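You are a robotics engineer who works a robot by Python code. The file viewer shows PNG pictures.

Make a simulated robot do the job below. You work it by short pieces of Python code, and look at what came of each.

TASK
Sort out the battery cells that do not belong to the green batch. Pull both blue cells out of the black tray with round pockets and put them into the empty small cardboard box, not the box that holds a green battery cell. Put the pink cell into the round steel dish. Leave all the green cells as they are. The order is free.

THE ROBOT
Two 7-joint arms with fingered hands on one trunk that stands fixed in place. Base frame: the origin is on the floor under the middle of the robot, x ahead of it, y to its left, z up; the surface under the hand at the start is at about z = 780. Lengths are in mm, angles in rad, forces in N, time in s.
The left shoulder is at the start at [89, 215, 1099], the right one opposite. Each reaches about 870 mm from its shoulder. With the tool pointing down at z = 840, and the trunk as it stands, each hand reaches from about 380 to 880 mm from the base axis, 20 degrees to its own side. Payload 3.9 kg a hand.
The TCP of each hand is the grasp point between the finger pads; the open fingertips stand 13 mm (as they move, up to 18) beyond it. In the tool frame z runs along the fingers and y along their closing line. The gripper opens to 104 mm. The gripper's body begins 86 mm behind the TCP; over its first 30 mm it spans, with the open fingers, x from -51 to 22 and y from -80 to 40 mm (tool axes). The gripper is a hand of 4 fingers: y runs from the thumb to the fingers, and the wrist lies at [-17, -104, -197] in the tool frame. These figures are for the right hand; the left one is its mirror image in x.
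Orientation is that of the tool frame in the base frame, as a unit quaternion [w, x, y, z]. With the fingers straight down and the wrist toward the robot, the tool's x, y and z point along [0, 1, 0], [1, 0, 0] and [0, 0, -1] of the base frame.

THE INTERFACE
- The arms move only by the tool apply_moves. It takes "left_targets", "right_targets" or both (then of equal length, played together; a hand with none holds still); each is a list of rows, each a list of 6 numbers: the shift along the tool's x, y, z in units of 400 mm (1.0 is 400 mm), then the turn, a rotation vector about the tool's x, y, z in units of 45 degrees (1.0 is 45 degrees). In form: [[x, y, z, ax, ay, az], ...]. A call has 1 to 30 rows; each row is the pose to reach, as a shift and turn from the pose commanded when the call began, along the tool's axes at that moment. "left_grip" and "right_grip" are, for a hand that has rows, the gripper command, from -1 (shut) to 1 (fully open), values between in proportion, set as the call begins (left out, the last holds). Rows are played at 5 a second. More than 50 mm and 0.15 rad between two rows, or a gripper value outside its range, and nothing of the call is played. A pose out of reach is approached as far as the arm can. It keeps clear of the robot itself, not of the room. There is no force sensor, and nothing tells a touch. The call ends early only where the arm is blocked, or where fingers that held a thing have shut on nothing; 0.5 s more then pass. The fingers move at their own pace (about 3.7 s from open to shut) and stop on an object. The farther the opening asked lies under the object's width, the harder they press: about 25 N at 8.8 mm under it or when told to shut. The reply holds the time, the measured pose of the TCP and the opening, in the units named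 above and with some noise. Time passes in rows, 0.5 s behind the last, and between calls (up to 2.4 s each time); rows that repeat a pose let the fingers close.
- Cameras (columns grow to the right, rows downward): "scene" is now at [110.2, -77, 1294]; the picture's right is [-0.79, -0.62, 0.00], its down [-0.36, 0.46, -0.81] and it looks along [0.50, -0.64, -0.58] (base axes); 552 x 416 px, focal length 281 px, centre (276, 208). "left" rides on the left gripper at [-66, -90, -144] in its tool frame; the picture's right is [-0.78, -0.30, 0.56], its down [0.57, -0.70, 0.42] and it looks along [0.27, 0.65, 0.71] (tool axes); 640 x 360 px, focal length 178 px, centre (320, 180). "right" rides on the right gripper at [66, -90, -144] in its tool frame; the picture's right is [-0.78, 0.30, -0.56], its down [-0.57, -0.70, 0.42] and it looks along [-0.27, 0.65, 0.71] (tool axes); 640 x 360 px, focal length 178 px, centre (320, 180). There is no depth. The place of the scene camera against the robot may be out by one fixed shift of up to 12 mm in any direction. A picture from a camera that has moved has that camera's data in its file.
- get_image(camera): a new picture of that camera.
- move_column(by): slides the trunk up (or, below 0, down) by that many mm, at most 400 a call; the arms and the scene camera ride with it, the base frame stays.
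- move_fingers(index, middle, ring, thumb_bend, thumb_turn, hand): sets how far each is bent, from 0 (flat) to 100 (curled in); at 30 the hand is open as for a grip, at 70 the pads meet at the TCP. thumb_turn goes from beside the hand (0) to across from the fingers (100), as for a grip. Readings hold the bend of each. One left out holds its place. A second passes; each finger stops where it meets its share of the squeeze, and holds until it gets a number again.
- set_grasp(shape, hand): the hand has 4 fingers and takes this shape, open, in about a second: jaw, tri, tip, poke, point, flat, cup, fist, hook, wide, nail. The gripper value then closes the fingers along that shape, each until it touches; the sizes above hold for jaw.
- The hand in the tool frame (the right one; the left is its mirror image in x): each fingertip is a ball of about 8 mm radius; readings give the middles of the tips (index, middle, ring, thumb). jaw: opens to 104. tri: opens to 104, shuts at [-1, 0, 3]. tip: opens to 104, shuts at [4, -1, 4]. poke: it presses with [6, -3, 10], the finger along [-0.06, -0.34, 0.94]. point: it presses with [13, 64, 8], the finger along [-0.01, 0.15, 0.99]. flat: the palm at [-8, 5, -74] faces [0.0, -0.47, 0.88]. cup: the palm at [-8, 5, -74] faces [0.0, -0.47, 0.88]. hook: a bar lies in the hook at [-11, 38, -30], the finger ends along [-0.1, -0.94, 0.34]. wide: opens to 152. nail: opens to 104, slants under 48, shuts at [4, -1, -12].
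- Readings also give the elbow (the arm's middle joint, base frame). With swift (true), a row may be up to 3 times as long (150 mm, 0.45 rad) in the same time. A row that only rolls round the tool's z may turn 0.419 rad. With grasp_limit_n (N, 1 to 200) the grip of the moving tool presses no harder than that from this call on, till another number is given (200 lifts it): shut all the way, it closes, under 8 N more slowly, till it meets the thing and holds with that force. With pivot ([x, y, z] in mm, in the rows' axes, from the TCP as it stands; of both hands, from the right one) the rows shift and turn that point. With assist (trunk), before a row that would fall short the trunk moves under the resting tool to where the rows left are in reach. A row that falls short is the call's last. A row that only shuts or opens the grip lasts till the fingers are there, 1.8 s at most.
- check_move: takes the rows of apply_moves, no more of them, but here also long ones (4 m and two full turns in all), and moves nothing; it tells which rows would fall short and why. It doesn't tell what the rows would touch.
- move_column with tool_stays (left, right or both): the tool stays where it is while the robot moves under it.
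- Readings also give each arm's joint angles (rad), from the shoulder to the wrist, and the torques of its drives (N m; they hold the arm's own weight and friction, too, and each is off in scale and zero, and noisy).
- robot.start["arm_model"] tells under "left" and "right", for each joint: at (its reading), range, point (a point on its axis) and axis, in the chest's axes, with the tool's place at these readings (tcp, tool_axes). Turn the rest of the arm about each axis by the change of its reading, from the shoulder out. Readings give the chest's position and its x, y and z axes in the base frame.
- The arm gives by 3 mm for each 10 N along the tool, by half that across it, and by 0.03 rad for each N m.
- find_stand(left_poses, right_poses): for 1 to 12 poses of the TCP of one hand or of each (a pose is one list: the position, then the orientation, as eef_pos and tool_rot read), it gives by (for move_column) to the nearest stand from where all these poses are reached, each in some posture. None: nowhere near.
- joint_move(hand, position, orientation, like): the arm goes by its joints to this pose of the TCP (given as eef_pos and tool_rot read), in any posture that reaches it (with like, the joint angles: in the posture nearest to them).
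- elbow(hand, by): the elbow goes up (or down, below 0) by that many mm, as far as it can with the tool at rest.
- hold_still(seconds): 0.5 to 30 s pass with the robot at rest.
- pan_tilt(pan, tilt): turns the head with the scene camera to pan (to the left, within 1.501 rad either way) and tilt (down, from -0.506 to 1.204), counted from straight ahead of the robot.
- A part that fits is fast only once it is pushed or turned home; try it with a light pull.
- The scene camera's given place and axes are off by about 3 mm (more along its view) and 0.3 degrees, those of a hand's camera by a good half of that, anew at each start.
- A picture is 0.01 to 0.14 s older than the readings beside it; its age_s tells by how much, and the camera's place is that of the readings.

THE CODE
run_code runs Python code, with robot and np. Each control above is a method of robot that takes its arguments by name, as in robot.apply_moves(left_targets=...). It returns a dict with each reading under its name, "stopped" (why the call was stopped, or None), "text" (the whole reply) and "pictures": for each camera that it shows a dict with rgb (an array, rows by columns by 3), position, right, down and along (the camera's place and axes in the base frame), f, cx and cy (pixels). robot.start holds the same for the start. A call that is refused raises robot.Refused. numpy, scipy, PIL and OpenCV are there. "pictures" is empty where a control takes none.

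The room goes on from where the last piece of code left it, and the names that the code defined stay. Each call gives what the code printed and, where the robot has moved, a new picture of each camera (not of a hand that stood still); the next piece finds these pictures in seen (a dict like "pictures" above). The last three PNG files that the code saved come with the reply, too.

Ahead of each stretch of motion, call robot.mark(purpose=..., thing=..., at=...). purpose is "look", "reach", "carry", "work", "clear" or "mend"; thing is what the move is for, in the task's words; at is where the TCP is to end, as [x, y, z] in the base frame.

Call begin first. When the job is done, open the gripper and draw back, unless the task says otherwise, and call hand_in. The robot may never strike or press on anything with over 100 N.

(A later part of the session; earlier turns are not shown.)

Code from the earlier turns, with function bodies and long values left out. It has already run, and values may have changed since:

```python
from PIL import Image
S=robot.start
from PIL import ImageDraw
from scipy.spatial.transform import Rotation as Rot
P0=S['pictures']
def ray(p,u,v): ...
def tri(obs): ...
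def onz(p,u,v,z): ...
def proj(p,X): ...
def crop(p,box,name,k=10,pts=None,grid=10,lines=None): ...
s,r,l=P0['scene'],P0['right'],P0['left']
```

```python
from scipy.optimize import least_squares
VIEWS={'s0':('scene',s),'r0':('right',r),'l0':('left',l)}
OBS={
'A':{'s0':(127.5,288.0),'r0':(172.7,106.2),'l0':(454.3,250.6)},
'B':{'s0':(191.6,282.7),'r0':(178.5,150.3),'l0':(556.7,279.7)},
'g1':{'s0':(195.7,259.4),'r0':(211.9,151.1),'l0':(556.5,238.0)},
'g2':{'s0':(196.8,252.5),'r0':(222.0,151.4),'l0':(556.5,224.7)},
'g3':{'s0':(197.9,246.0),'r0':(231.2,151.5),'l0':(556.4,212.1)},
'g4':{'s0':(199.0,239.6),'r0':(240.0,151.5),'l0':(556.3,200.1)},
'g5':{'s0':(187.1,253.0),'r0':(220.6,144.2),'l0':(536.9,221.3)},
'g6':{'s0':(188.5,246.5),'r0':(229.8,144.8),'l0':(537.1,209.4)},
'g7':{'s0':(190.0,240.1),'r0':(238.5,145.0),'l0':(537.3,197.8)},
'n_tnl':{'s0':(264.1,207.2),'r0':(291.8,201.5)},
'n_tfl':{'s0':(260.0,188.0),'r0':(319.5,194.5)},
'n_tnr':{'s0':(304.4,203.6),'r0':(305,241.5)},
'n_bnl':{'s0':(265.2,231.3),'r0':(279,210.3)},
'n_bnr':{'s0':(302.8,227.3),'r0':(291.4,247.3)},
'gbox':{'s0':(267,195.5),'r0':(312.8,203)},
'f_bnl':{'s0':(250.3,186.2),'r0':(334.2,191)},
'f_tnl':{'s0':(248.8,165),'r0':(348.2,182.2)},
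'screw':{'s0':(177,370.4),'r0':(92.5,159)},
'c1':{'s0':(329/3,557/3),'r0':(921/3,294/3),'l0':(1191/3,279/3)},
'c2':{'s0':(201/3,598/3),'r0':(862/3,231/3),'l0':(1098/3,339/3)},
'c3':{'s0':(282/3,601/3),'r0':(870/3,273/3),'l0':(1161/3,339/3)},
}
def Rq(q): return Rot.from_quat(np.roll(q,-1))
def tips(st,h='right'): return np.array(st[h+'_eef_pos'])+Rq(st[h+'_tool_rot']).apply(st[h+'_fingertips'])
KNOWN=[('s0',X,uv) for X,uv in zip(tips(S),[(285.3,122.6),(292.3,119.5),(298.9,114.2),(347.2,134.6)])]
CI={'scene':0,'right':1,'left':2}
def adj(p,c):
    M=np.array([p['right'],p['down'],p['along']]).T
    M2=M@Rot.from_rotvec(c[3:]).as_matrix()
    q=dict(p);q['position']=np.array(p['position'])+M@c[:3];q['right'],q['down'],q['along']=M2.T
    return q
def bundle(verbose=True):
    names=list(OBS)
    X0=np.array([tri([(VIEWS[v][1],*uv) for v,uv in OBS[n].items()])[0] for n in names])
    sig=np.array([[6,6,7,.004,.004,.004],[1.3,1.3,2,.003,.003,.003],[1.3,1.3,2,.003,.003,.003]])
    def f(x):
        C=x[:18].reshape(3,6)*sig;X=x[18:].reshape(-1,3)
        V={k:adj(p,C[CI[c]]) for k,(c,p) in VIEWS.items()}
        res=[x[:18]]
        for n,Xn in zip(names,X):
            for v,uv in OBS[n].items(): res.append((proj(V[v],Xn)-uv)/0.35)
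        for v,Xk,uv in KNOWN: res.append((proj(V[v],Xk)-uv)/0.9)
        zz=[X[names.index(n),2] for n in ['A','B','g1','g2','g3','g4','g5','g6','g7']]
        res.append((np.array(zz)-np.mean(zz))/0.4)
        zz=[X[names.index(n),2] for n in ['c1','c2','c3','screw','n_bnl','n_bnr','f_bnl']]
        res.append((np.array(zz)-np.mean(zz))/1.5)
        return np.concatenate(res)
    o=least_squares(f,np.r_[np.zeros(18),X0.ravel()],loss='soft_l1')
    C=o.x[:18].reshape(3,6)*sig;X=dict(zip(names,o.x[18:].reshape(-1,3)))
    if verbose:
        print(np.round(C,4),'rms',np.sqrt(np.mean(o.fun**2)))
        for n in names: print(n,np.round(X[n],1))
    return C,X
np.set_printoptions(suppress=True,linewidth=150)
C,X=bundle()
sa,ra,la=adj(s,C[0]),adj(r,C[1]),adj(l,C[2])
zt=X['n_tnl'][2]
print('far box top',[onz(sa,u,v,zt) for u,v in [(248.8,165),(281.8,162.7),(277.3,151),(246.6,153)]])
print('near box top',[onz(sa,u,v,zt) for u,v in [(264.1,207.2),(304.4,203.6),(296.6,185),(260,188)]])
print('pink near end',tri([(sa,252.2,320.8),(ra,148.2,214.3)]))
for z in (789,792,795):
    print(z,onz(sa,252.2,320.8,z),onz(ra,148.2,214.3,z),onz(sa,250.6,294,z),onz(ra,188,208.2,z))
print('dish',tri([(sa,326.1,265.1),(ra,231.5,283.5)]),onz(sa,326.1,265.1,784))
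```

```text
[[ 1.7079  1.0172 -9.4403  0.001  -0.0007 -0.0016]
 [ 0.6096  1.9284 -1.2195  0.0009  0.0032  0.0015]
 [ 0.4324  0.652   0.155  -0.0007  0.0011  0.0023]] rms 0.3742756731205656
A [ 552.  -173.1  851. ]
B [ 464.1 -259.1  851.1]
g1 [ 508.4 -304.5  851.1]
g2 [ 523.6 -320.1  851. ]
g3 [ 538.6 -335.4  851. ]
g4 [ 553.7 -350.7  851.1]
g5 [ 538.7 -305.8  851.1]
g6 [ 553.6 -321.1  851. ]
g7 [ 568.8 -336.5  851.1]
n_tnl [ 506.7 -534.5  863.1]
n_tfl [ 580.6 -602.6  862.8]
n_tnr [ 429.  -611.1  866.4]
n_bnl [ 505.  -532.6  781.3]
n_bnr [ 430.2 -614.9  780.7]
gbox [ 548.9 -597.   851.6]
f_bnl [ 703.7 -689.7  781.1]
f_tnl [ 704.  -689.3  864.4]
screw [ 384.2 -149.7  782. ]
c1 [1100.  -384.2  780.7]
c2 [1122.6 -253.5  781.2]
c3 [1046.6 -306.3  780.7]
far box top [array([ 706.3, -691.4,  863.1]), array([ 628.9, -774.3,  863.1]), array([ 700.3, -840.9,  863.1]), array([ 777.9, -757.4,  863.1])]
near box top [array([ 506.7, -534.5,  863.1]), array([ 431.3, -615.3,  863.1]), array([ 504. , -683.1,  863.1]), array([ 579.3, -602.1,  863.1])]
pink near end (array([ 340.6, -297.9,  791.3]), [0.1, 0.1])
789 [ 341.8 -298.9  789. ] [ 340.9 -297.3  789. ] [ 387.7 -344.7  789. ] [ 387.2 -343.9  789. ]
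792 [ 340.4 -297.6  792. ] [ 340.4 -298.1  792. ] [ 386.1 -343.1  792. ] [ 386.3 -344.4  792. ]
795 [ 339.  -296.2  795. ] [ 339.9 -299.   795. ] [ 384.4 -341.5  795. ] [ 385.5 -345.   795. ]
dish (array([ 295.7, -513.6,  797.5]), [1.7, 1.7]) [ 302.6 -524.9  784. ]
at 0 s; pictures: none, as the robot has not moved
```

```python
AM=S['arm_model']['right']
q_at=np.array(AM['at']);PT=np.array(AM['point']);AX=np.array(AM['axis']);AX/=np.linalg.norm(AX,axis=1)[:,None];RG=np.array(AM['range'])
def fk(q,chest=np.array(S['chest position'])):
    R=np.eye(3);t=np.zeros(3);pts=[]
    for i in range(7):
        pts.append(R@PT[i]+t+chest)
        Ri=Rot.from_rotvec(AX[i]*(q[i]-q_at[i])).as_matrix()
        t=R@(PT[i]-Ri@PT[i])+t;R=R@Ri
    return R@np.array(AM['tcp'])+t+chest,R@np.array(AM['tool_axes']).T,np.array(pts)
def ori(yaw,tilt=0,roll=0):
    # yaw: heading of tool y; tilt: fingers swing outward along heading; roll>0: index side lower
    R0=Rot.from_matrix(np.array([[0,1,0],[1,0,0],[0,0,-1]]).T)
    return Rot.from_euler('z',yaw,degrees=True)*Rot.from_euler('y',-tilt,degrees=True)*R0*Rot.from_euler('y',-roll,degrees=True)
def quat(R): return np.roll(R.as_quat(),1).tolist()
print(np.round(ori(0,30).as_matrix(),2),np.round(ori(0,0,30).as_matrix(),2))
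for e in (0.035,0.1,0.2,0.3,0.4,0.5,0.6):
    q=q_at.copy();q[3]=e;p=fk(q)[2];print(e,np.linalg.norm(p[5]-p[1]))
BOX=np.array([703.3,-766.0]);U=np.array([np.cos(np.radians(-43)),np.sin(np.radians(-43))]);V=np.array([-U[1],U[0]])
for d in (-25,-12,0,12):
    for t in (15,20,25,30,35,40,45):
        pos=[*(BOX+d*U),876]
        o=robot.find_stand(right_poses=[list(map(float,pos))+quat(ori(-45,t))])
        print(d,t,o['text'][:120].replace('\n',' | '))
```

```text
[[ 0.    0.87  0.5 ]
 [ 1.    0.    0.  ]
 [ 0.    0.5  -0.87]] [[ 0.    1.    0.  ]
 [ 0.87  0.   -0.5 ]
 [-0.5   0.   -0.87]]
0.035 633.0225175207254
0.1 632.4755742476656
0.2 630.3393758450266
0.3 626.6389135273162
0.4 621.3836374552293
0.5 614.5869767451474
0.6 606.2663143851504
-25 15 by: None
-25 20 by: None
-25 25 by: None
-25 30 by: None
-25 35 by: None
-25 40 by: None
-25 45 by: -100.0
-12 15 by: None
-12 20 by: None
-12 25 by: None
-12 30 by: None
-12 35 by: None
-12 40 by: None
-12 45 by: None
0 15 by: None
0 20 by: None
0 25 by: None
0 30 by: None
0 35 by: None
0 40 by: None
0 45 by: None
12 15 by: None
12 20 by: None
12 25 by: None
12 30 by: None
12 35 by: None
12 40 by: None
12 45 by: None
at 0 s; pictures: scene
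```

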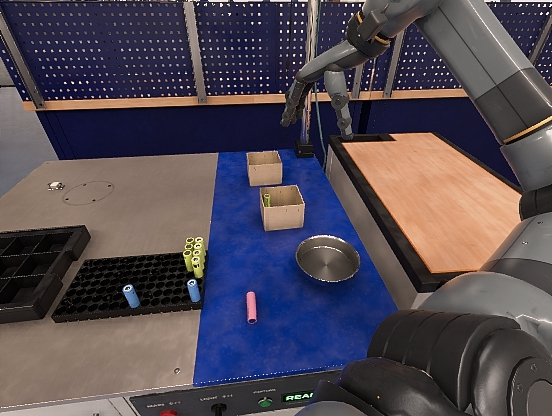

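```python
CH0=np.array(S['chest position'])
def ik(pos,R,q0,dz=0,m=0.02):
    def f(q):
        p,M,_=fk(q,CH0+[0,0,dz])
        return np.r_[p-pos,200*(Rot.from_matrix(M)*R.inv()).as_rotvec(),0.3*(q-q0)]
    o=least_squares(f,np.clip(q0,RG[:,0]+m+1e-3,RG[:,1]-m-1e-3),bounds=(RG[:,0]+m,RG[:,1]-m))
    return o.x,np.linalg.norm(o.fun[:6])
CMD={'p':np.array(S['right_eef_pos'],float),'R':Rq(S['right_tool_rot'])}
def row(p,R,p0=None,R0=None):
    p0=CMD['p'] if p0 is None else p0;R0=CMD['R'] if R0 is None else R0
    return [*map(float,R0.inv().apply(np.array(p,float)-p0)/400),*map(float,(R0.inv()*R).as_rotvec()/(np.pi/4))]
for d,t in [(-25,25),(-25,35),(-25,45),(0,35),(0,45),(0,55)]:
    pos=np.array([*(BOX+d*U),876]);R=ori(-45,t)
    q,e=ik(pos,R,q_at,-100);pp=fk(q,CH0+[0,0,-100])[2]
    print(d,t,np.round(q,2),round(e,1),np.round(pp[1]),round(np.linalg.norm(pp[5]-pp[1])))
    o=robot.check_move(right_targets=[row(pos,R)]);print(o['text'])
print(o.keys())
```

```text
-25 25 [-1.13  2.55  0.09  1.03  1.   -0.14  1.97] 38.9 [  52. -220.  984.] 605
right hand would fall short: row 1 (row 1: joint 1, 7 at its end (1 is at the shoulder); short by 417.0 mm and 0.768 rad; another posture of the arm reaches the last pose; with assist the robot looks for a place from which the rows are in reach)
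right fingertips at the last pose, as now bent (base frame): [[731.0, -780.0, 898.0], [716.0, -797.0, 897.0], [697.0, -812.0, 900.0], [646.0, -711.0, 849.0]]
-25 35 [-1.13  2.55 -0.    0.99  0.22 -0.19  2.8 ] 34.8 [  52. -220.  984.] 592
right hand would fall short: row 1 (row 1: joint 1, 7 at its end (1 is at the shoulder); short by 405.0 mm and 0.82 rad; another posture of the arm reaches the last pose; with assist the robot looks for a place from which the rows are in reach)
right fingertips at the last pose, as now bent (base frame): [[728.0, -777.0, 907.0], [713.0, -794.0, 906.0], [693.0, -809.0, 909.0], [650.0, -715.0, 840.0]]
-25 45 [-1.13  2.55 -0.02  1.04  0.04 -0.37  2.98] 35.7 [  52. -220.  984.] 581
right hand would fall short: row 1 (row 1: joint 1, 7 at its end (1 is at the shoulder); short by 405.0 mm and 0.908 rad; another posture of the arm reaches the last pose; with assist the robot looks for a place from which the rows are in reach)
right fingertips at the last pose, as now bent (base frame): [[724.0, -772.0, 915.0], [708.0, -789.0, 915.0], [689.0, -804.0, 917.0], [655.0, -720.0, 832.0]]
0 35 [-1.13  2.55 -0.    0.98  0.25 -0.18  2.77] 58.1 [  52. -220.  984.] 594
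right hand would fall short: row 1 (row 1: joint 1, 7 at its end (1 is at the shoulder); short by 421.0 mm and 0.82 rad; another posture of the arm reaches the last pose; with assist the robot looks for a place from which the rows are in reach)
right fingertips at the last pose, as now bent (base frame): [[746.0, -794.0, 907.0], [731.0, -811.0, 906.0], [712.0, -826.0, 909.0], [668.0, -732.0, 840.0]]
0 45 [-1.13  2.55 -0.02  1.01  0.04 -0.34  2.98] 58.3 [  52. -220.  984.] 585
right hand would fall short: row 1 (row 1: joint 1, 7 at its end (1 is at the shoulder); short by 408.0 mm and 0.89 rad; another posture of the arm reaches the last pose; with assist the robot looks for a place from which the rows are in reach)
right fingertips at the last pose, as now bent (base frame): [[742.0, -789.0, 915.0], [727.0, -807.0, 915.0], [707.0, -821.0, 917.0], [673.0, -737.0, 832.0]]
0 55 [ 0.71  0.79  0.39  0.6  -1.21 -0.15  1.53] 0.0 [  84. -222.  977.] 607
right hand would fall short: row 1 (row 1: joint 1, 7 at its end (1 is at the shoulder); short by 409.0 mm and 0.977 rad; another posture of the arm reaches the last pose; with assist the robot looks for a place from which the rows are in reach)
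right fingertips at the last pose, as now bent (base frame): [[737.0, -784.0, 922.0], [721.0, -801.0, 922.0], [702.0, -815.0, 924.0], [679.0, -743.0, 826.0]]
dict_keys(['stopped', 'text', 'right hand would fall short', 'right fingertips at the last pose, as now bent (base frame)', 'pictures'])
at 0 s; pictures: scene
```

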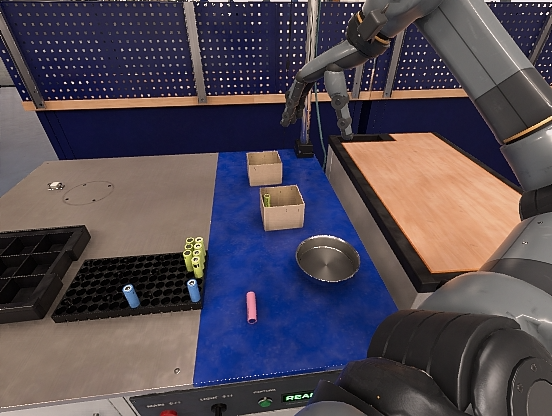

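```python
rng=np.random.default_rng(0)
def rv(a,t):
    K=np.array([[0,-a[2],a[1]],[a[2],0,-a[0]],[-a[1],a[0],0]]);return np.eye(3)+np.sin(t)*K+(1-np.cos(t))*K@K
def fkJ(q,dz=0):
    chest=CH0+[0,0,dz];R=np.eye(3);t=np.zeros(3);pts=[];axs=[]
    for i in range(7):
        pts.append(R@PT[i]+t+chest);axs.append(R@AX[i])
        Ri=rv(AX[i],q[i]-q_at[i]);t=R@(PT[i]-Ri@PT[i])+t;R=R@Ri
    p=R@np.array(AM['tcp'])+t+chest;pts=np.array(pts);axs=np.array(axs)
    return p,R@np.array(AM['tool_axes']).T,pts,np.vstack([np.cross(axs,p-pts).T,200*axs.T])
def ik2(pos,R,q,dz=0,n=80):
    q=np.array(q,float)
    for _ in range(n):
        p,M,pts,J=fkJ(q,dz);e=np.r_[pos-p,200*(R*Rot.from_matrix(M).inv()).as_rotvec()]
        if np.linalg.norm(e)<0.1:break
        dq=J.T@np.linalg.solve(J@J.T+100*np.eye(6),e);dq*=min(1,0.4/np.abs(dq).max())
        q=np.clip(q+dq,RG[:,0],RG[:,1])
    return q,np.linalg.norm(e),pts
KEY={'start':(CMD['p'],CMD['R']),'pink':([363.6,-321,799],ori(45)),'dish':([302,-524,802],ori(10)),'B':([464,-259,845],ori(30)),'A':([552,-173,845],ori(20)),'box':([*BOX,876],ori(-45,35))}
for k,(pos,R) in KEY.items():
    sols=[]
    for i in range(60):
        q,e,pts=ik2(np.array(pos,float),R,rng.uniform(RG[:,0],RG[:,1]))
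        if e<0.5: sols.append(np.r_[q,pts[3]])
    sols=np.array(sols);print(k,len(sols))
    if len(sols):
        for sg in (1,-1):
            ss=sols[sols[:,5]*sg>0];ss=ss[np.argsort(ss[:,9])]
            for x in ss[::max(1,len(ss)//6)]:print('   ',np.round(x[:7],2),np.round(x[7:]))
for k in ('pink','dish','B','A'):
    print(k,robot.check_move(right_targets=[row(*KEY[k])])['right hand would fall short'])
```

```text
start 26
    [ 2.74  2.48 -1.87  1.77 -1.6   1.83  2.98] [  31. -494. 1056.]
    [ 2.36  2.45 -1.67  1.78 -1.41  1.67  2.97] [  -6. -489. 1090.]
    [-1.15  1.42  1.67  1.7  -1.25  1.51  2.98] [ -39. -493. 1129.]
    [ 1.77  2.48 -1.37  1.79 -1.13  1.43  2.9 ] [ -49. -466. 1150.]
    [ 1.59  2.51 -1.28  1.8  -1.03  1.35  2.85] [ -59. -454. 1171.]
    [2.01 0.25 1.43 2.16 1.57 2.01 1.19] [ 351. -193. 1227.]
    [2.01 0.25 1.43 2.16 1.57 2.01 1.19] [ 350. -193. 1227.]
    [2.01 0.25 1.43 2.16 1.57 2.01 1.19] [ 350. -193. 1227.]
    [2.01 0.25 1.43 2.16 1.57 2.01 1.19] [ 350. -193. 1227.]
    [2.6  0.28 1.73 2.15 1.22 1.47 1.28] [ 235. -162. 1351.]
    [2.92 0.39 1.86 2.13 0.99 1.2  1.41] [ 148. -181. 1391.]
    [-0.07  1.28  1.13  2.09  1.58 -2.01  0.27] [  72. -509. 1016.]
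    [-0.07  1.28  1.13  2.09  1.58 -2.01  0.27] [  72. -509. 1016.]
    [ 2.79  2.53 -1.88  2.16  1.62 -1.87  0.2 ] [  33. -491. 1042.]
    [-0.7   1.39  1.49  2.07  1.78 -1.69  0.24] [  -9. -505. 1078.]
    [-1.15  1.39  1.77  2.07  1.9  -1.49  0.19] [ -49. -489. 1127.]
    [ 1.73  2.52 -1.19  2.14  2.05 -1.39  0.09] [ -62. -456. 1156.]
    [ 2.13  0.28  1.49  1.78 -1.52 -1.9  -1.58] [ 333. -191. 1257.]
    [ 2.66  0.33  1.89  1.79 -1.97 -1.42 -1.49] [ 222. -173. 1361.]
pink 29
    [-0.08  0.08  0.75  2.21 -2.27  2.01  2.05] [  67. -269.  785.]
    [-0.34  0.54  0.54  2.15 -1.9   1.61  2.3 ] [  -3. -383.  840.]
    [ 1.63 -0.39  2.3   2.51  2.33  2.01  0.51] [ 329.  -59. 1038.]
    [-0.88  1.4   0.5   2.11 -1.28  0.79  2.32] [ -20. -502. 1066.]
    [ 1.33  2.21 -2.03  2.24 -0.83  0.45  1.94] [  19. -487. 1175.]
    [ 0.08  2.38 -0.92  2.47  0.57  0.25  0.8 ] [  82. -441. 1266.]
    [ 0.01  2.41 -0.85  2.48  0.73  0.26  0.68] [  90. -433. 1274.]
    [-0.05  2.46 -0.78  2.5   0.88  0.28  0.57] [  99. -423. 1282.]
    [-0.19  2.57 -0.65  2.51  1.14  0.36  0.4 ] [ 122. -398. 1299.]
    [-0.12  0.09  0.46  2.49  0.84 -2.01 -0.72] [  60. -263.  785.]
    [-0.23  0.26  0.43  2.5   0.98 -1.86 -0.62] [  27. -309.  798.]
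    [-0.53  0.83  0.41  2.5   1.3  -1.33 -0.42] [ -38. -439.  908.]
    [-0.91  1.35  0.58  2.48  1.54 -0.82 -0.35] [ -33. -498. 1061.]
    [ 2.15  0.2   2.53  2.16 -1.37 -1.39 -2.61] [ 343. -163. 1233.]
    [-0.13  2.47 -0.39  2.3  -2.86 -0.31 -1.67] [ 116. -414. 1287.]
dish 37
    [-0.09  0.25  1.24  1.97 -2.28  1.91  2.12] [  53. -322.  799.]
    [-0.83  0.8   0.84  1.89 -1.58  1.16  2.41] [-111. -426.  956.]
    [1.33 0.23 2.16 2.25 2.37 2.01 0.74] [ 369. -249. 1007.]
    [1.46 0.31 2.22 2.26 2.25 1.9  0.65] [ 377. -258. 1050.]
    [1.65 0.43 2.28 2.27 2.1  1.73 0.54] [ 376. -275. 1115.]
    [ 1.29  2.53 -2.17  2.02 -0.51  0.45  1.78] [ -65. -445. 1185.]
    [ 0.86  2.47 -1.92  2.16  0.13  0.34  1.27] [ -25. -441. 1235.]
    [2.25 0.92 2.31 2.26 1.72 1.1  0.35] [ 274. -355. 1277.]
    [-0.04  2.55 -1.22  2.29  1.21  0.52  0.53] [  87. -409. 1296.]
    [ 0.01  0.17  1.05  2.25  0.76 -2.01 -0.75] [  89. -298.  792.]
    [-0.54  0.51  0.85  2.27  1.19 -1.52 -0.45] [ -65. -374.  861.]
    [ 1.29  0.24  1.88  1.99 -0.73 -2.01 -2.02] [ 367. -257. 1005.]
    [ 1.76  0.57  2.18  1.92 -1.21 -1.58 -2.33] [ 362. -302. 1160.]
    [ 1.23  2.54 -1.88  2.28  2.15 -0.42 -0.66] [ -61. -440. 1201.]
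    [ 0.34  2.46 -1.21  2.08 -2.86 -0.4  -1.61] [  42. -429. 1277.]
    [ 2.61  1.2   2.29  1.88 -1.96 -0.75 -2.31] [ 180. -405. 1304.]
B 19
    [ 0.19  0.05  0.55  2.19 -2.61  1.95  2.42] [ 154. -250.  794.]
    [ 0.1   0.34  0.42  2.14 -2.36  1.79  2.65] [ 130. -329.  808.]
    [ 0.02  0.72  0.27  2.1  -2.09  1.53  2.87] [ 106. -421.  862.]
    [-0.02  0.99  0.18  2.08 -1.93  1.33  2.98] [  96. -468.  917.]
    [-0.36  2.3  -0.12  2.14 -0.56  0.19  2.46] [ 133. -447. 1247.]
    [ 0.19 -0.    0.21  2.36  0.39 -1.98 -0.42] [ 156. -227.  794.]
    [ 0.05  0.45  0.1   2.4   0.74 -1.73 -0.09] [ 115. -352.  815.]
    [ 2.17 -0.4   2.37  2.13 -1.04 -1.47 -1.87] [ 293.  -17. 1163.]
    [ 0.55  1.93 -0.84  2.48  1.23 -0.53  0.55] [ 101. -498. 1167.]
    [ 1.59  1.93 -1.94  2.49  1.14 -0.54  0.55] [ 102. -498. 1168.]
    [-0.79  1.94  0.52  2.39  1.26 -0.52  0.54] [ 100. -495. 1170.]
    [-0.45  1.95  0.18  2.41  1.27 -0.51  0.55] [ 101. -494. 1173.]
A 31
    [ 0.35  0.34  0.11  1.96 -2.62  1.67  3.  ] [ 204. -316.  829.]
    [ 0.6   1.13 -0.48  1.9  -2.06  1.18 -2.78] [ 220. -464.  990.]
    [ 1.18  1.42 -1.22  1.91 -1.83  0.83 -2.6 ] [ 233. -472. 1112.]
    [ 1.43  1.44 -1.52  1.91 -1.78  0.73 -2.57] [ 238. -464. 1145.]
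    [ 1.78  1.41 -1.94  1.9  -1.7   0.59 -2.52] [ 244. -445. 1190.]
    [-1.06  2.52  0.82  1.76 -1.36  0.41 -2.69] [ 230. -406. 1220.]
    [-0.97  2.57  0.7   1.77 -1.26  0.35 -2.73] [ 232. -394. 1234.]
    [ 2.25  1.16 -2.57  1.88 -1.42  0.26 -2.53] [ 258. -383. 1269.]
    [ 0.33  0.16 -0.13  2.11  0.28 -1.74  0.04] [ 199. -259.  812.]
    [ 0.43 -0.34  0.13  2.04 -0.15 -1.79 -0.4 ] [ 203. -121.  832.]
    [ 0.45 -0.4   0.17  2.03 -0.2  -1.78 -0.46] [ 204. -105.  840.]
    [ 0.45 -0.4   0.17  2.03 -0.2  -1.78 -0.46] [ 204. -105.  840.]
    [ 0.55  1.13 -0.63  2.21  0.85 -1.21  0.71] [ 211. -465.  978.]
    [ 0.92  1.39 -1.08  2.24  0.93 -0.95  0.91] [ 220. -480. 1073.]
    [ 1.29  1.47 -1.51  2.25  0.93 -0.79  1.03] [ 226. -473. 1127.]
    [-0.89  2.57  0.58  2.12  0.96 -0.33  1.39] [ 225. -393. 1243.]
box 24
    [ 0.91  1.03 -0.12  0.24 -2.5   0.24 -3.  ] [ 277. -436. 1031.]
    [ 1.09  1.11 -1.67  0.18 -1.12  0.12 -2.96] [ 284. -432. 1039.]
    [ 1.01  1.08 -0.93  0.16 -1.79  0.17 -2.97] [ 286. -430. 1039.]
    [ 0.99  1.07 -0.72  0.17 -1.99  0.19 -2.96] [ 284. -431. 1039.]
    [ 1.11  1.12 -1.86  0.2  -0.95  0.1  -2.96] [ 282. -434. 1041.]
    [ 1.12  1.12 -1.86  0.2  -0.94  0.1  -2.96] [ 282. -434. 1041.]
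    [ 0.83  0.91 -0.28  0.41 -0.01 -0.32  0.98] [ 285. -415.  990.]
    [ 0.82  0.95 -0.45  0.43  0.06 -0.32  1.09] [ 279. -422.  992.]
    [ 0.93  1.14 -1.29  0.5   0.25 -0.26  1.69] [ 263. -445. 1023.]
    [ 1.16  0.74  1.97  0.17 -1.95 -0.12  0.49] [ 315. -393. 1023.]
    [ 1.26  0.74  2.57  0.29 -2.71 -0.02  0.61] [ 325. -382. 1029.]
    [ 1.14  1.18 -2.02  0.49  0.18 -0.16  2.34] [ 270. -447. 1053.]
Traceback (most recent call last):
  File "code7", line 32, in <module>
    print(k,robot.check_move(right_targets=[row(*KEY[k])])['right hand would fall short'])
            ~~~~~~~~~~~~~~~~~~~~~~~~~~~~~~~~~~~~~~~~~~~~~~^^^^^^^^^^^^^^^^^^^^^^^^^^^^^^^
KeyError: 'right hand would fall short'
at 0 s; pictures: scene
```

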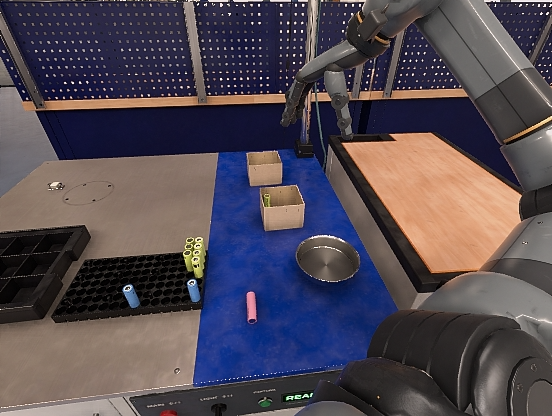

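```python
from scipy.spatial.transform import Slerp
from scipy.ndimage import gaussian_filter1d
def path(wps,vmax=42,amax=14,blend=20,p0=None,R0=None,vend=None):
    # wps: list of (pos,R); corners are rounded; returns list of (pos,R), one per row
    W=[(CMD['p'] if p0 is None else np.array(p0,float),CMD['R'] if R0 is None else R0)]+[(np.array(p,float),R) for p,R in wps]
    L=[max(np.linalg.norm(b[0]-a[0]),320*(a[1].inv()*b[1]).magnitude(),1e-3) for a,b in zip(W,W[1:])]
    cs=np.r_[0,np.cumsum(L)];N=int(cs[-1]*2)+2;ss=np.linspace(0,cs[-1],N)
    Pp=np.array([np.interp(ss,cs,[w[0][i] for w in W]) for i in range(3)]).T
    Q=Slerp(cs,Rot.concatenate([w[1] for w in W]))(np.clip(ss,0,cs[-1])).as_quat()
    for i in range(1,N):
        if Q[i]@Q[i-1]<0:Q[i]*=-1
    Y=np.c_[Pp,Q]
    if len(W)>2 and blend:
        Ye=np.vstack([2*Y[0]-Y[:0:-1],Y,2*Y[-1]-Y[-2::-1]]);Y=gaussian_filter1d(Ye,blend*2,axis=0,truncate=2.5)[N-1:2*N-1]
    ad=amax if vend is None else vend
    n=1
    while True:
        k=np.arange(n);v=np.minimum(np.minimum(amax*(k+0.7),ad*(n-k-0.3)),vmax)
        if v.sum()>=cs[-1]:break
        n+=1
    sr=np.cumsum(v)/v.sum()*cs[-1]
    out=[]
    for x in sr:
        y=np.array([np.interp(x,ss,Y[:,i]) for i in range(7)]);out.append((y[:3],Rot.from_quat(y[3:])))
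    out[-1]=W[-1]
    return out
def show(o):
    print('t',o['time'],'stopped',o['stopped'])
    for k in ('right_eef_pos','right_tool_rot','right_width','right_shape','right_bend','right_fingertips','right_joint angles','right_joint torques','right_elbow','chest position'): print(' ',k,o.get(k))
    print('  err',np.round(np.array(o['right_eef_pos'])-CMD['p'],1),round((Rq(o['right_tool_rot'])*CMD['R'].inv()).magnitude(),4))
    print('  tips',np.round(tips(o),1).tolist())
def check(pl):
    o=robot.check_move(right_targets=[row(*x) for x in pl]);print(len(pl),'rows:',o['text']);return o
LAST={}
def play(pl,width=None,quiet=False,**kw):
    if width is not None: kw['right_grip']=float(np.clip(2*width/104-1,-1,1))
    o=robot.apply_moves(right_targets=[row(*x) for x in pl],**kw)
    CMD['p'],CMD['R']=np.array(pl[-1][0],float),pl[-1][1]
    LAST['o']=o
    if o['stopped']:print(o['text'])
    if not quiet:show(o)
    return o
PINK=np.array([363.6,-321.0,790.3])
Rp=ori(45)
pre=np.array([PINK[0],PINK[1],850])
pl=path([(pre+[0,0,60],Rp),(pre,Rp)])
check(pl)
check(pl+[(np.array([*PINK[:2],799]),Rp),(np.array([*PINK[:2],860]),Rp),(np.array([302,-524,860]),ori(20)),(np.array([302,-524,802]),ori(20))])
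# dish rim: intersect the outlines of two views
rs=[(296.2,256),(300,245),(312,237.5),(325,235.5),(340,239.5),(352,247),(359.8,261),(353,276),(335,281.8),(320,280),(305,271)]
rr=[(192.5,298),(197,273),(218,251),(240,243.8),(258,251),(272,273),(266,297),(248,319),(223,327),(204,321)]
def circ(Pn):
    A=np.c_[2*Pn[:,:2],np.ones(len(Pn))];x=np.linalg.lstsq(A,(Pn[:,:2]**2).sum(1),rcond=None)[0];return np.round([x[0],x[1],np.sqrt(x[2]+x[0]**2+x[1]**2)],1)
for z in (805,810,815,820,825):
    print(z,circ(np.array([onz(sa,*uv,z) for uv in rs])),circ(np.array([onz(ra,*uv,z) for uv in rr])))
print('floor',circ(np.array([onz(ra,*uv,784) for uv in [(199.3,292),(204,272),(220,255.5),(238,250.5),(256,259),(263,277),(255,301),(240,314),(224,318),(207,312)]])))
```

```text
11 rows: every row is in reach
right fingertips at the last pose, as now bent (base frame): [[397.0, -271.0, 847.0], [414.0, -287.0, 846.0], [430.0, -304.0, 850.0], [321.0, -363.0, 849.0]]
15 rows: every row is in reach
right fingertips at the last pose, as now bent (base frame): [[353.0, -492.0, 799.0], [362.0, -514.0, 798.0], [369.0, -537.0, 802.0], [245.0, -544.0, 801.0]]
805 [ 305.3 -532.5   76.2] [ 300.2 -519.9   77.1]
810 [ 303.3 -527.9   75.4] [ 299.7 -518.9   76.3]
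815 [ 301.2 -523.2   74.7] [ 299.3 -518.    75.5]
820 [ 299.2 -518.5   73.9] [ 298.8 -517.1   74.7]
825 [ 297.1 -513.9   73.1] [ 298.3 -516.2   73.9]
floor [ 300.2 -519.2   65.3]
at 0 s; pictures: scene
```

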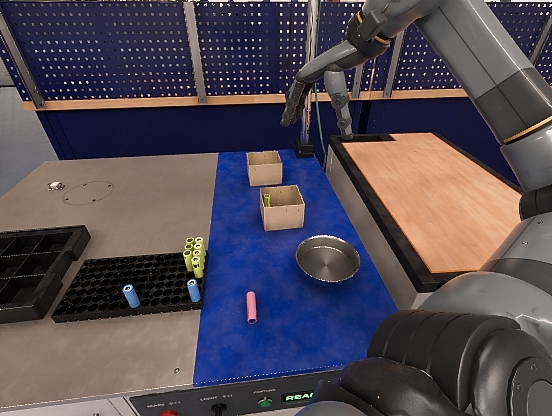

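```python
robot.mark(purpose='reach',thing='pink cell',at=[363.6,-321.0,799.0])
o=robot.set_grasp(shape='tri',hand='right');show(o)
pl=path([(pre+[0,0,60],Rp),(pre,Rp)],vmax=38,amax=12)
o=play(pl,width=42)
```

```text
t 0.9 stopped None
  right_eef_pos [346.2, -496.7, 1128.8]
  right_tool_rot [0.001, 0.707, 0.707, 0.0]
  right_width 104.0
  right_shape tri
  right_bend [30.0, 30.0, 93.0, 30.0, 98.0]
  right_fingertips [[12.3, 58.1, 3.4], [-11.9, 60.3, 3.7], [-30.1, -7.1, -51.1], [0.4, -60.1, 0.4]]
  right_joint angles [-0.88, 1.44, 1.522, 1.684, -1.356, 1.618, 3.011]
  right_joint torques [1.81, 7.61, 7.25, -0.98, 0.73, -0.73, 0.01]
  right_elbow [-19.6, -503.9, 1103.0]
  chest position [1.1, -1.1, 1072.5]
  err [-0.2  0.   0.1] 0.0028
  tips [[404.3, -484.4, 1125.5], [406.5, -508.6, 1125.2], [339.0, -526.7, 1179.9], [286.1, -496.3, 1128.3]]
t 3.8 stopped None
  right_eef_pos [363.5, -322.4, 850.5]
  right_tool_rot [-0.001, 0.385, 0.923, 0.0]
  right_width 41.7
  right_shape tri
  right_bend [54.0, 54.0, 95.0, 54.0, 100.0]
  right_fingertips [[9.4, 28.7, 3.8], [-11.1, 29.5, 4.1], [-30.4, -7.0, -54.0], [0.2, -30.5, 2.4]]
  right_joint angles [-0.817, 1.316, 0.637, 2.147, -1.312, 0.99, 2.416]
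  right_joint torques [2.31, 5.78, 7.5, 1.57, 1.06, -0.59, 0.06]
  right_elbow [-31.2, -496.2, 1048.5]
  chest position [1.2, -0.3, 1073.9]
  err [-0.1 -1.4  0.5] 0.0053
  tips [[377.3, -295.5, 846.7], [392.3, -309.5, 846.4], [380.0, -349.0, 904.4], [341.7, -343.7, 848.1]]
at 4 s; pictures: scene, right
```

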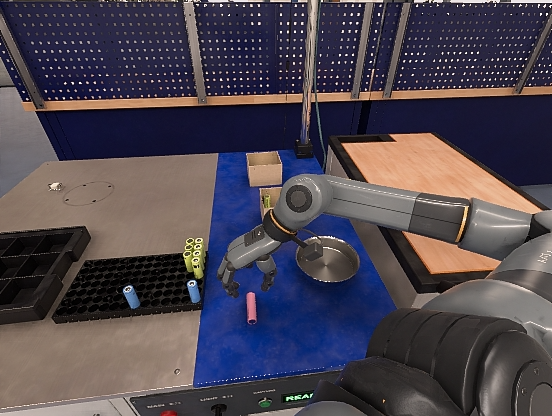

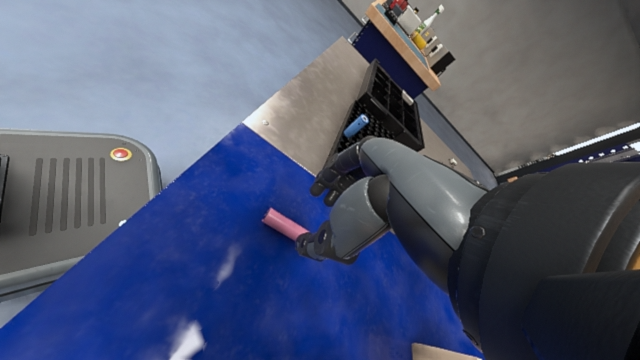

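```python
o1=robot.get_image(camera='right');r1=o1['pictures']['right'];s1=seen['scene']
print(o1['text'][:1500])
def cyl(a,b,rad=9.2,n=16):
    a=np.array(a,float);b=np.array(b,float);d=(b-a)/np.linalg.norm(b-a);e=np.cross(d,[0.3,0.2,1] if abs(d[2])<0.9 else [1,0,0]);e/=np.linalg.norm(e);g=np.cross(d,e)
    return [c+rad*(np.cos(t)*e+np.sin(t)*g) for c in (a,b) for t in np.linspace(0,2*np.pi,n,endpoint=False)]
pk=cyl([340.6,-298,790.3],[386.6,-344,790.3])
pts=pk+list(tips(o))+[X['screw']]+cyl(X['A'],X['A']-[0,0,50])
crop(adj(r1,C[1]),(240,100,400,270),'a.png',7,pts=pts)
crop(adj(s1,C[0]),(200,190,340,340),'b.png',8,pts=pts)
```

```text
taken
at 4 s; pictures: a.png, b.png
```

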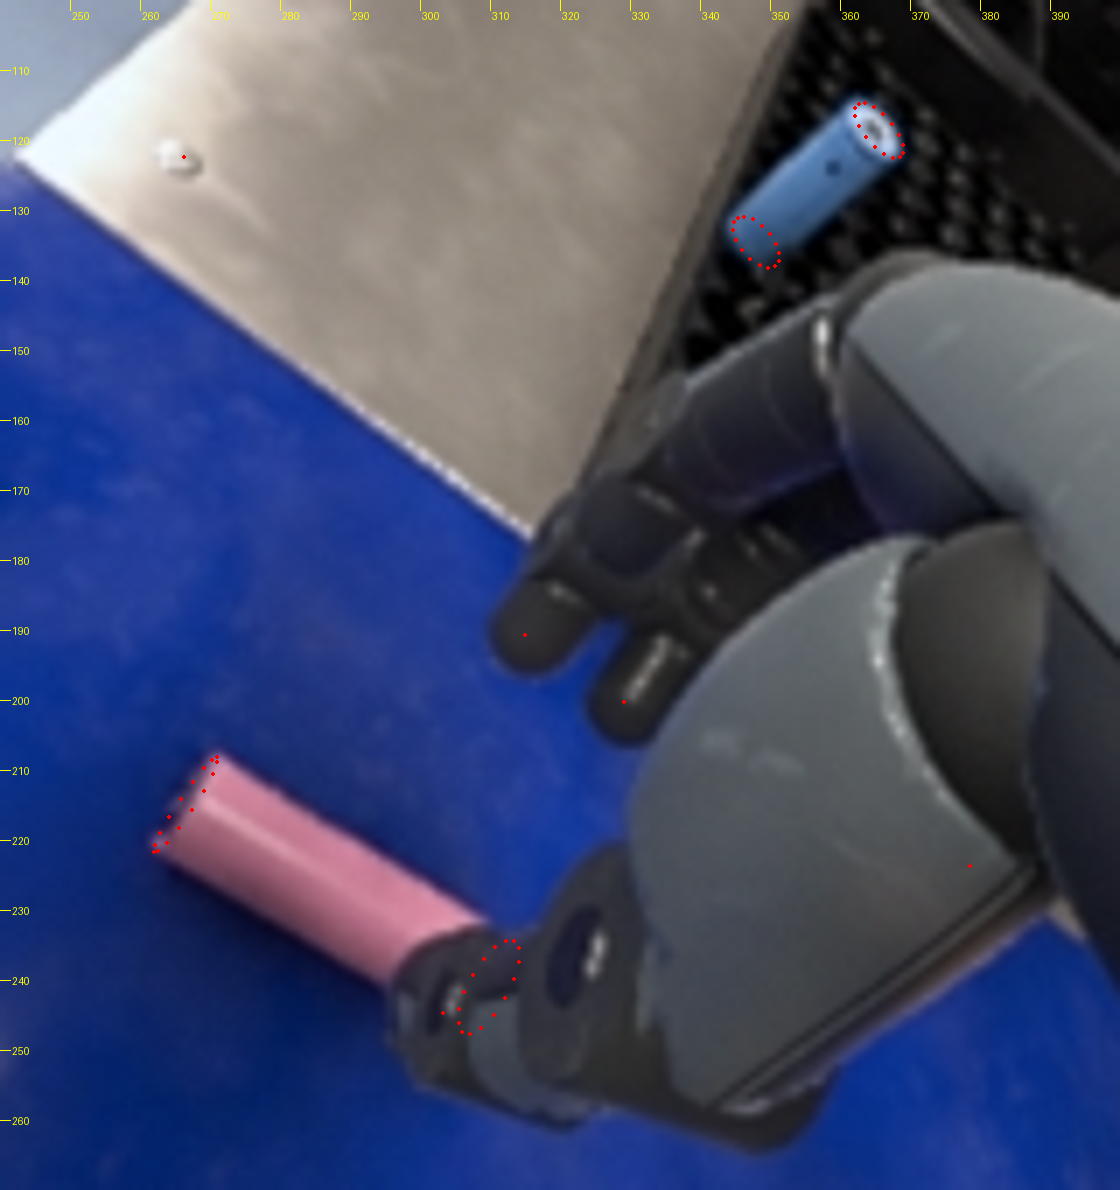

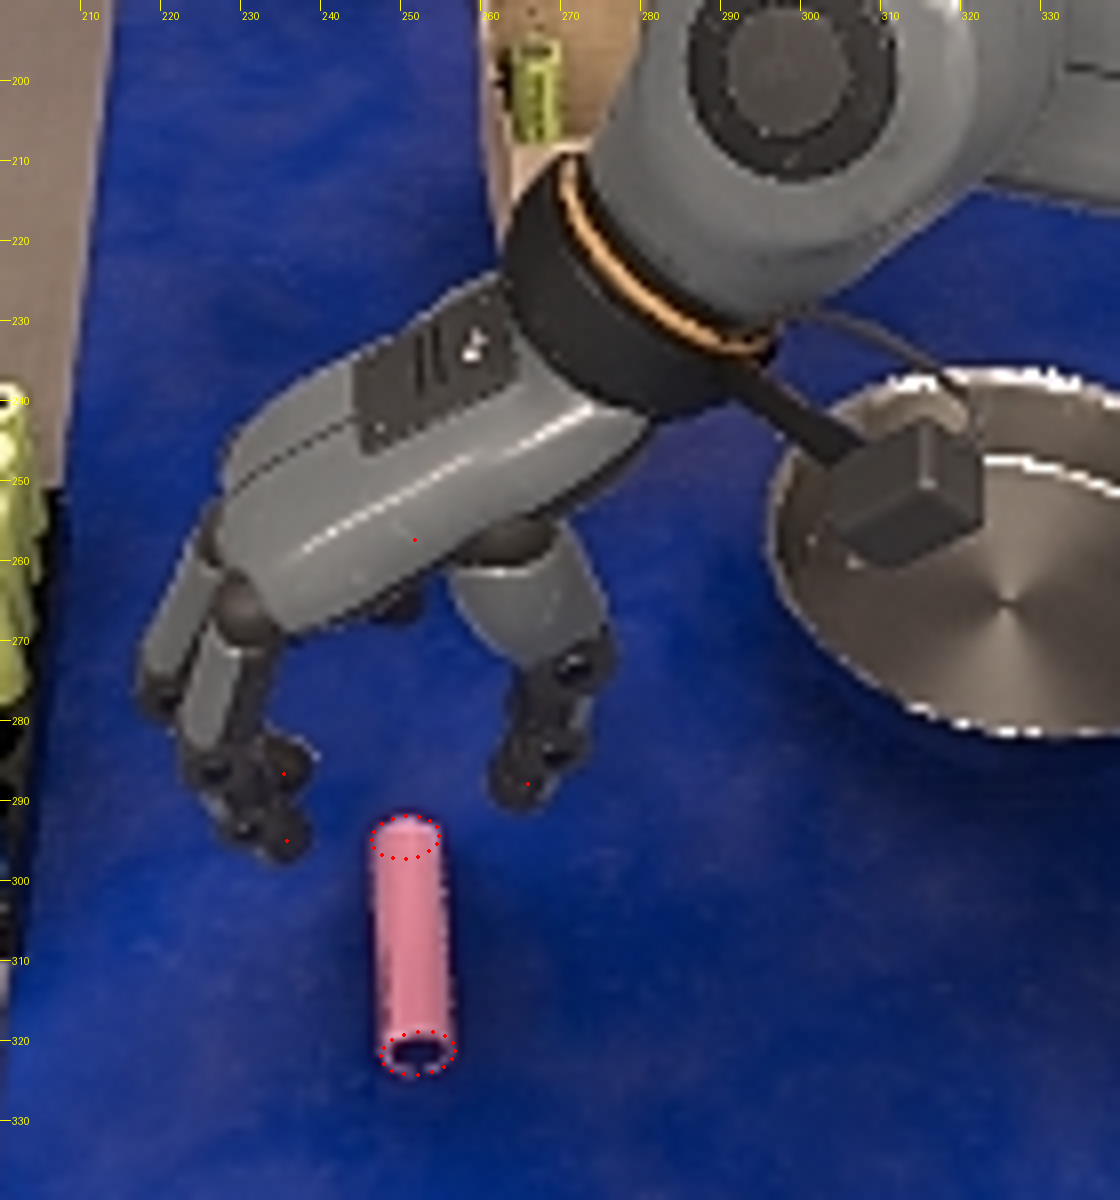

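```python
g=np.array([363.3,-320.2,795.0])
o=play(path([(g,Rp)],vmax=22,amax=9),quiet=False)
o=play([(g,Rp)],width=0,grasp_limit_n=10)
```

```text
t 5.2 stopped None
  right_eef_pos [362.5, -320.8, 795.4]
  right_tool_rot [0.0, 0.385, 0.923, -0.001]
  right_width 41.7
  right_shape tri
  right_bend [54.0, 54.0, 95.0, 54.0, 100.0]
  right_fingertips [[9.4, 28.7, 3.8], [-11.1, 29.5, 4.1], [-30.4, -7.0, -54.0], [0.2, -30.5, 2.4]]
  right_joint angles [-0.806, 1.337, 0.459, 2.112, -1.349, 0.846, 2.347]
  right_joint torques [2.34, 5.78, 7.83, 2.1, 1.04, -0.52, -0.01]
  right_elbow [-25.7, -499.7, 1047.0]
  chest position [1.0, 0.3, 1073.5]
  err [-0.8 -0.6  0.4] 0.0053
  tips [[376.3, -293.9, 791.5], [391.3, -307.9, 791.3], [379.0, -347.2, 849.4], [340.7, -342.1, 793.1]]
t 7.5 stopped None
  right_eef_pos [362.3, -320.6, 795.9]
  right_tool_rot [-0.001, 0.385, 0.923, 0.0]
  right_width 14.3
  right_shape tri
  right_bend [66.0, 66.0, 98.0, 64.0, 100.0]
  right_fingertips [[8.0, 13.9, 3.7], [-11.1, 13.0, 3.4], [-30.0, -6.7, -58.9], [0.1, -15.5, 1.4]]
  right_joint angles [-0.808, 1.335, 0.461, 2.114, -1.347, 0.848, 2.347]
  right_joint torques [2.65, 6.17, 7.48, 1.85, 1.01, -0.46, 0.02]
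  right_elbow [-25.7, -499.7, 1047.0]
  chest position [1.0, 0.4, 1073.5]
  err [-1.  -0.4  0.9] 0.0053
  tips [[366.5, -305.1, 792.2], [379.3, -319.3, 792.5], [378.8, -346.7, 854.7], [351.2, -331.4, 794.5]]
at 8 s; pictures: scene, right
```

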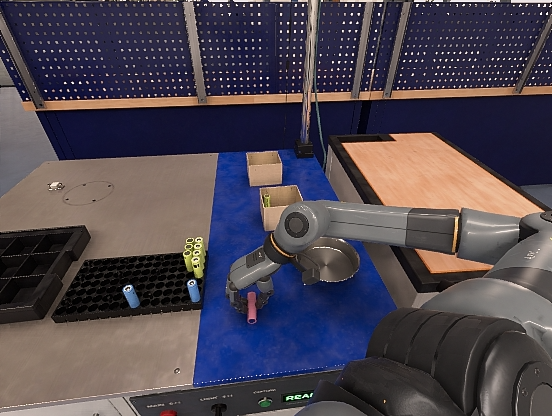

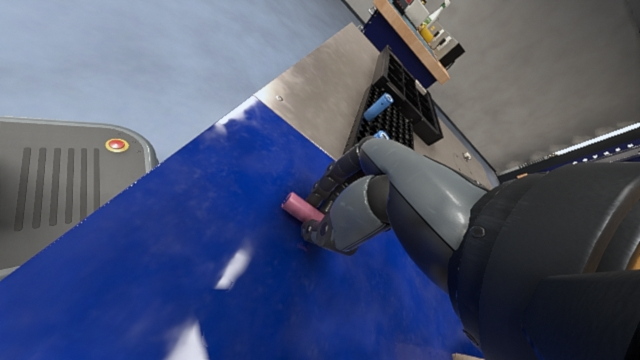

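```python
r2,s2,o2=seen['right'],seen['scene'],o
pts=pk+list(tips(o))
crop(adj(r2,C[1]),(265,130,400,270),'a.png',8,pts=pts)
crop(adj(s2,C[0]),(210,230,330,340),'b.png',10,pts=pts)
DISH=np.array([299.5,-518.0])
Rd=ori(35)
pl=path([([*g[:2],875],Rp),([*DISH,875],Rd),([*DISH,825],Rd)],vmax=30,amax=9,blend=16)
check(pl);print(np.round([p for p,R in pl]))
```

```text
15 rows: every row is in reach
right fingertips at the last pose, as now bent (base frame): [[306.0, -503.0, 822.0], [316.0, -520.0, 821.0], [311.0, -547.0, 884.0], [287.0, -527.0, 823.0]]
[[ 363. -320.  801.]
 [ 363. -320.  815.]
 [ 363. -320.  838.]
 [ 362. -323.  863.]
 [ 357. -339.  874.]
 [ 349. -365.  875.]
 [ 340. -391.  875.]
 [ 332. -418.  875.]
 [ 323. -445.  875.]
 [ 315. -471.  875.]
 [ 306. -498.  874.]
 [ 300. -515.  865.]
 [ 300. -518.  845.]
 [ 300. -518.  831.]
 [ 300. -518.  825.]]
at 8 s; pictures: scene, a.png, b.png
```

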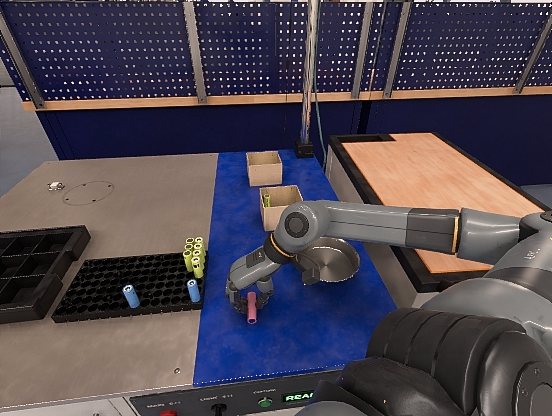

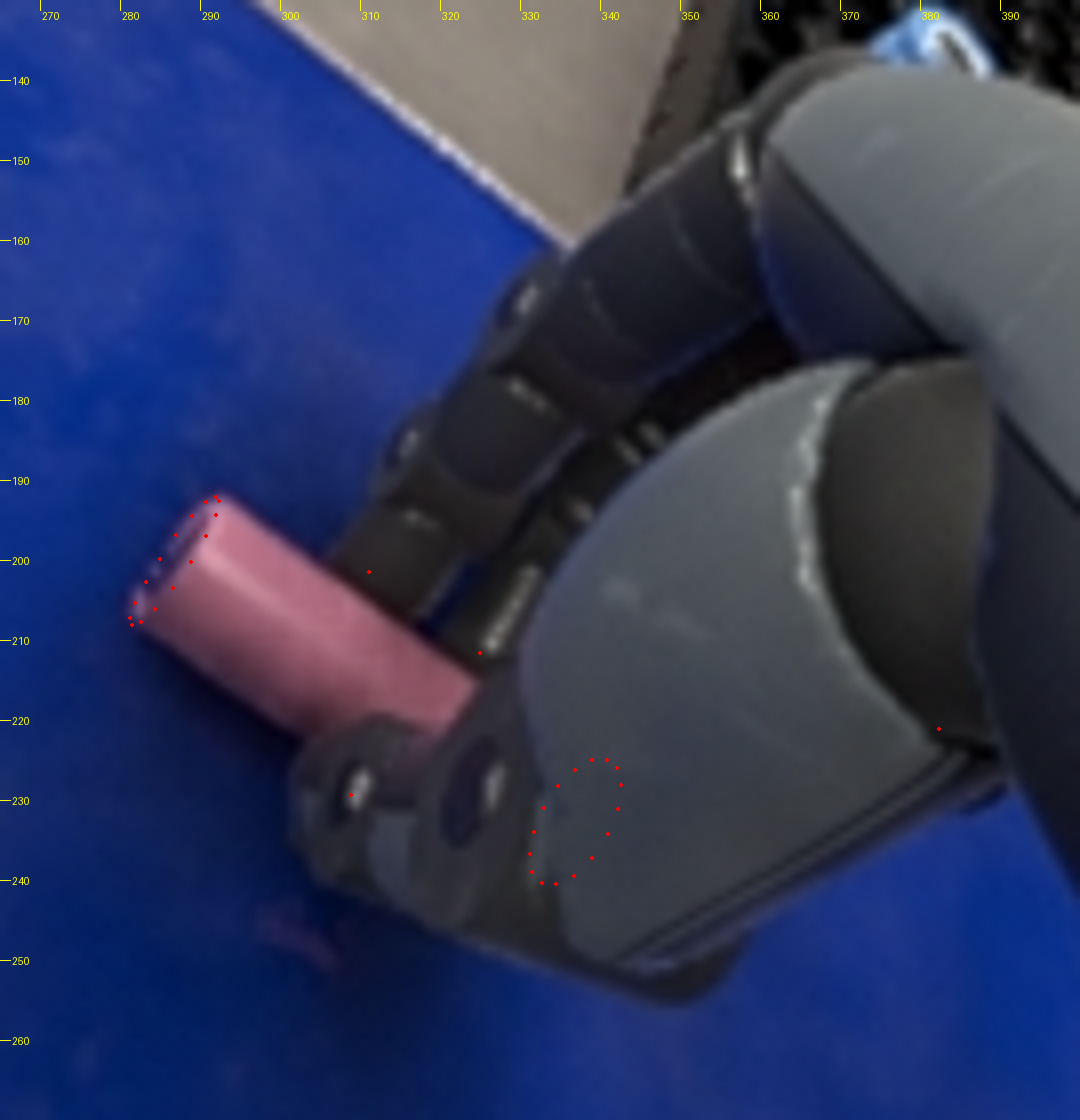

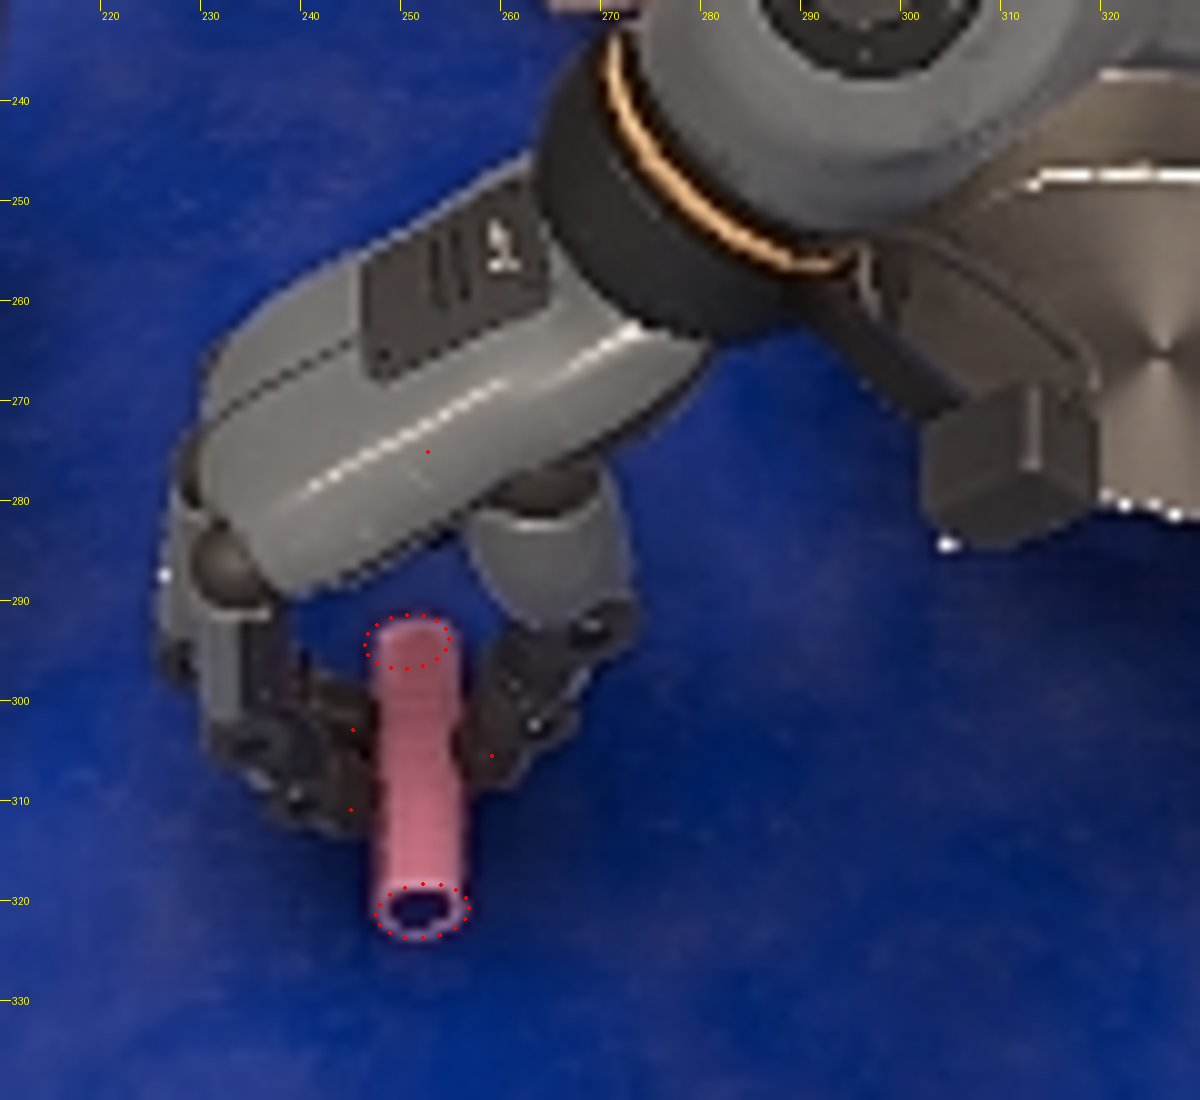

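```python
t=tri([(sa,1025/3,429/3),(ra,1250/3,811/3)]);print('side table',t,onz(sa,1295/3,818/3,t[0][2]))
assert t[0][2]<900
robot.mark(purpose='carry',thing='pink cell',at=[299.5,-518.0,799.0])
o=play(pl)
```

```text
side table (array([  571.3, -1108.6,   840.3]), [0.5, 0.5]) [  93.8 -594.8  840.3]
time: 9.9
left_eef_pos: [592.2, -74.7, 1157.2]
left_tool_rot: [0.0, 0.707, 0.707, 0.0]
left_width: 103.9
left_shape: jaw
left_bend: [30.0, 30.0, 30.0, 30.0, 98.0]
left_fingertips: [[-12.4, 58.8, 2.8], [11.6, 60.5, 3.1], [35.1, 59.7, -0.3], [0.1, -59.8, 0.9]]
left_joint angles: [1.976, 0.581, -1.108, 1.079, -1.801, 1.623, -2.239]
left_joint torques: [17.86, 6.08, 7.62, -3.31, 0.63, -0.41, -0.14]
left_elbow: [347.2, 231.4, 1235.2]
right_eef_pos: [325.1, -443.4, 875.0]
right_tool_rot: [0.0, 0.432, 0.902, 0.002]
right_width: 0.0
right_shape: tri
right_bend: [70.0, 71.0, 96.0, 70.0, 100.0]
right_fingertips: [[6.9, 6.1, 4.4], [-10.7, 2.5, 2.9], [-30.4, -7.9, -55.0], [-0.7, -6.1, 2.5]]
right_joint angles: [-0.829, 1.045, 0.864, 1.955, -1.297, 1.314, 2.197]
right_joint torques: [-0.05, 8.19, 8.27, 2.11, 1.13, -0.36, 0.05]
right_elbow: [-76.9, -471.1, 1000.7]
right joints allow a turn about the tool's z of: [0.698, -4.538]
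trunk travel left (down, up): [-525.0, 415.0]
chest position: [1.2, 0.7, 1073.2]
chest axes: [[1.0, 0.0, -0.0003], [0.0, 1.0, -0.0002], [0.0003, 0.0002, 1.0]]
head pan, tilt: [-0.908, 0.621]
stopped in row 10 (right hand): the held thing left the tool; the commanded pose is now the measured one
t 9.9 stopped stopped in row 10 (right hand): the held thing left the tool; the commanded pose is now the measured one
  right_eef_pos [325.1, -443.4, 875.0]
  right_tool_rot [0.0, 0.432, 0.902, 0.002]
  right_width 0.0
  right_shape tri
  right_bend [70.0, 71.0, 96.0, 70.0, 100.0]
  right_fingertips [[6.9, 6.1, 4.4], [-10.7, 2.5, 2.9], [-30.4, -7.9, -55.0], [-0.7, -6.1, 2.5]]
  right_joint angles [-0.829, 1.045, 0.864, 1.955, -1.297, 1.314, 2.197]
  right_joint torques [-0.05, 8.19, 8.27, 2.11, 1.13, -0.36, 0.05]
  right_elbow [-76.9, -471.1, 1000.7]
  chest position [1.2, 0.7, 1073.2]
  err [25.6 74.6 50. ] 0.0667
  tips [[325.5, -434.2, 870.6], [333.8, -450.2, 872.1], [337.9, -472.2, 929.9], [320.8, -447.8, 872.5]]
at 10 s; pictures: scene, right
```

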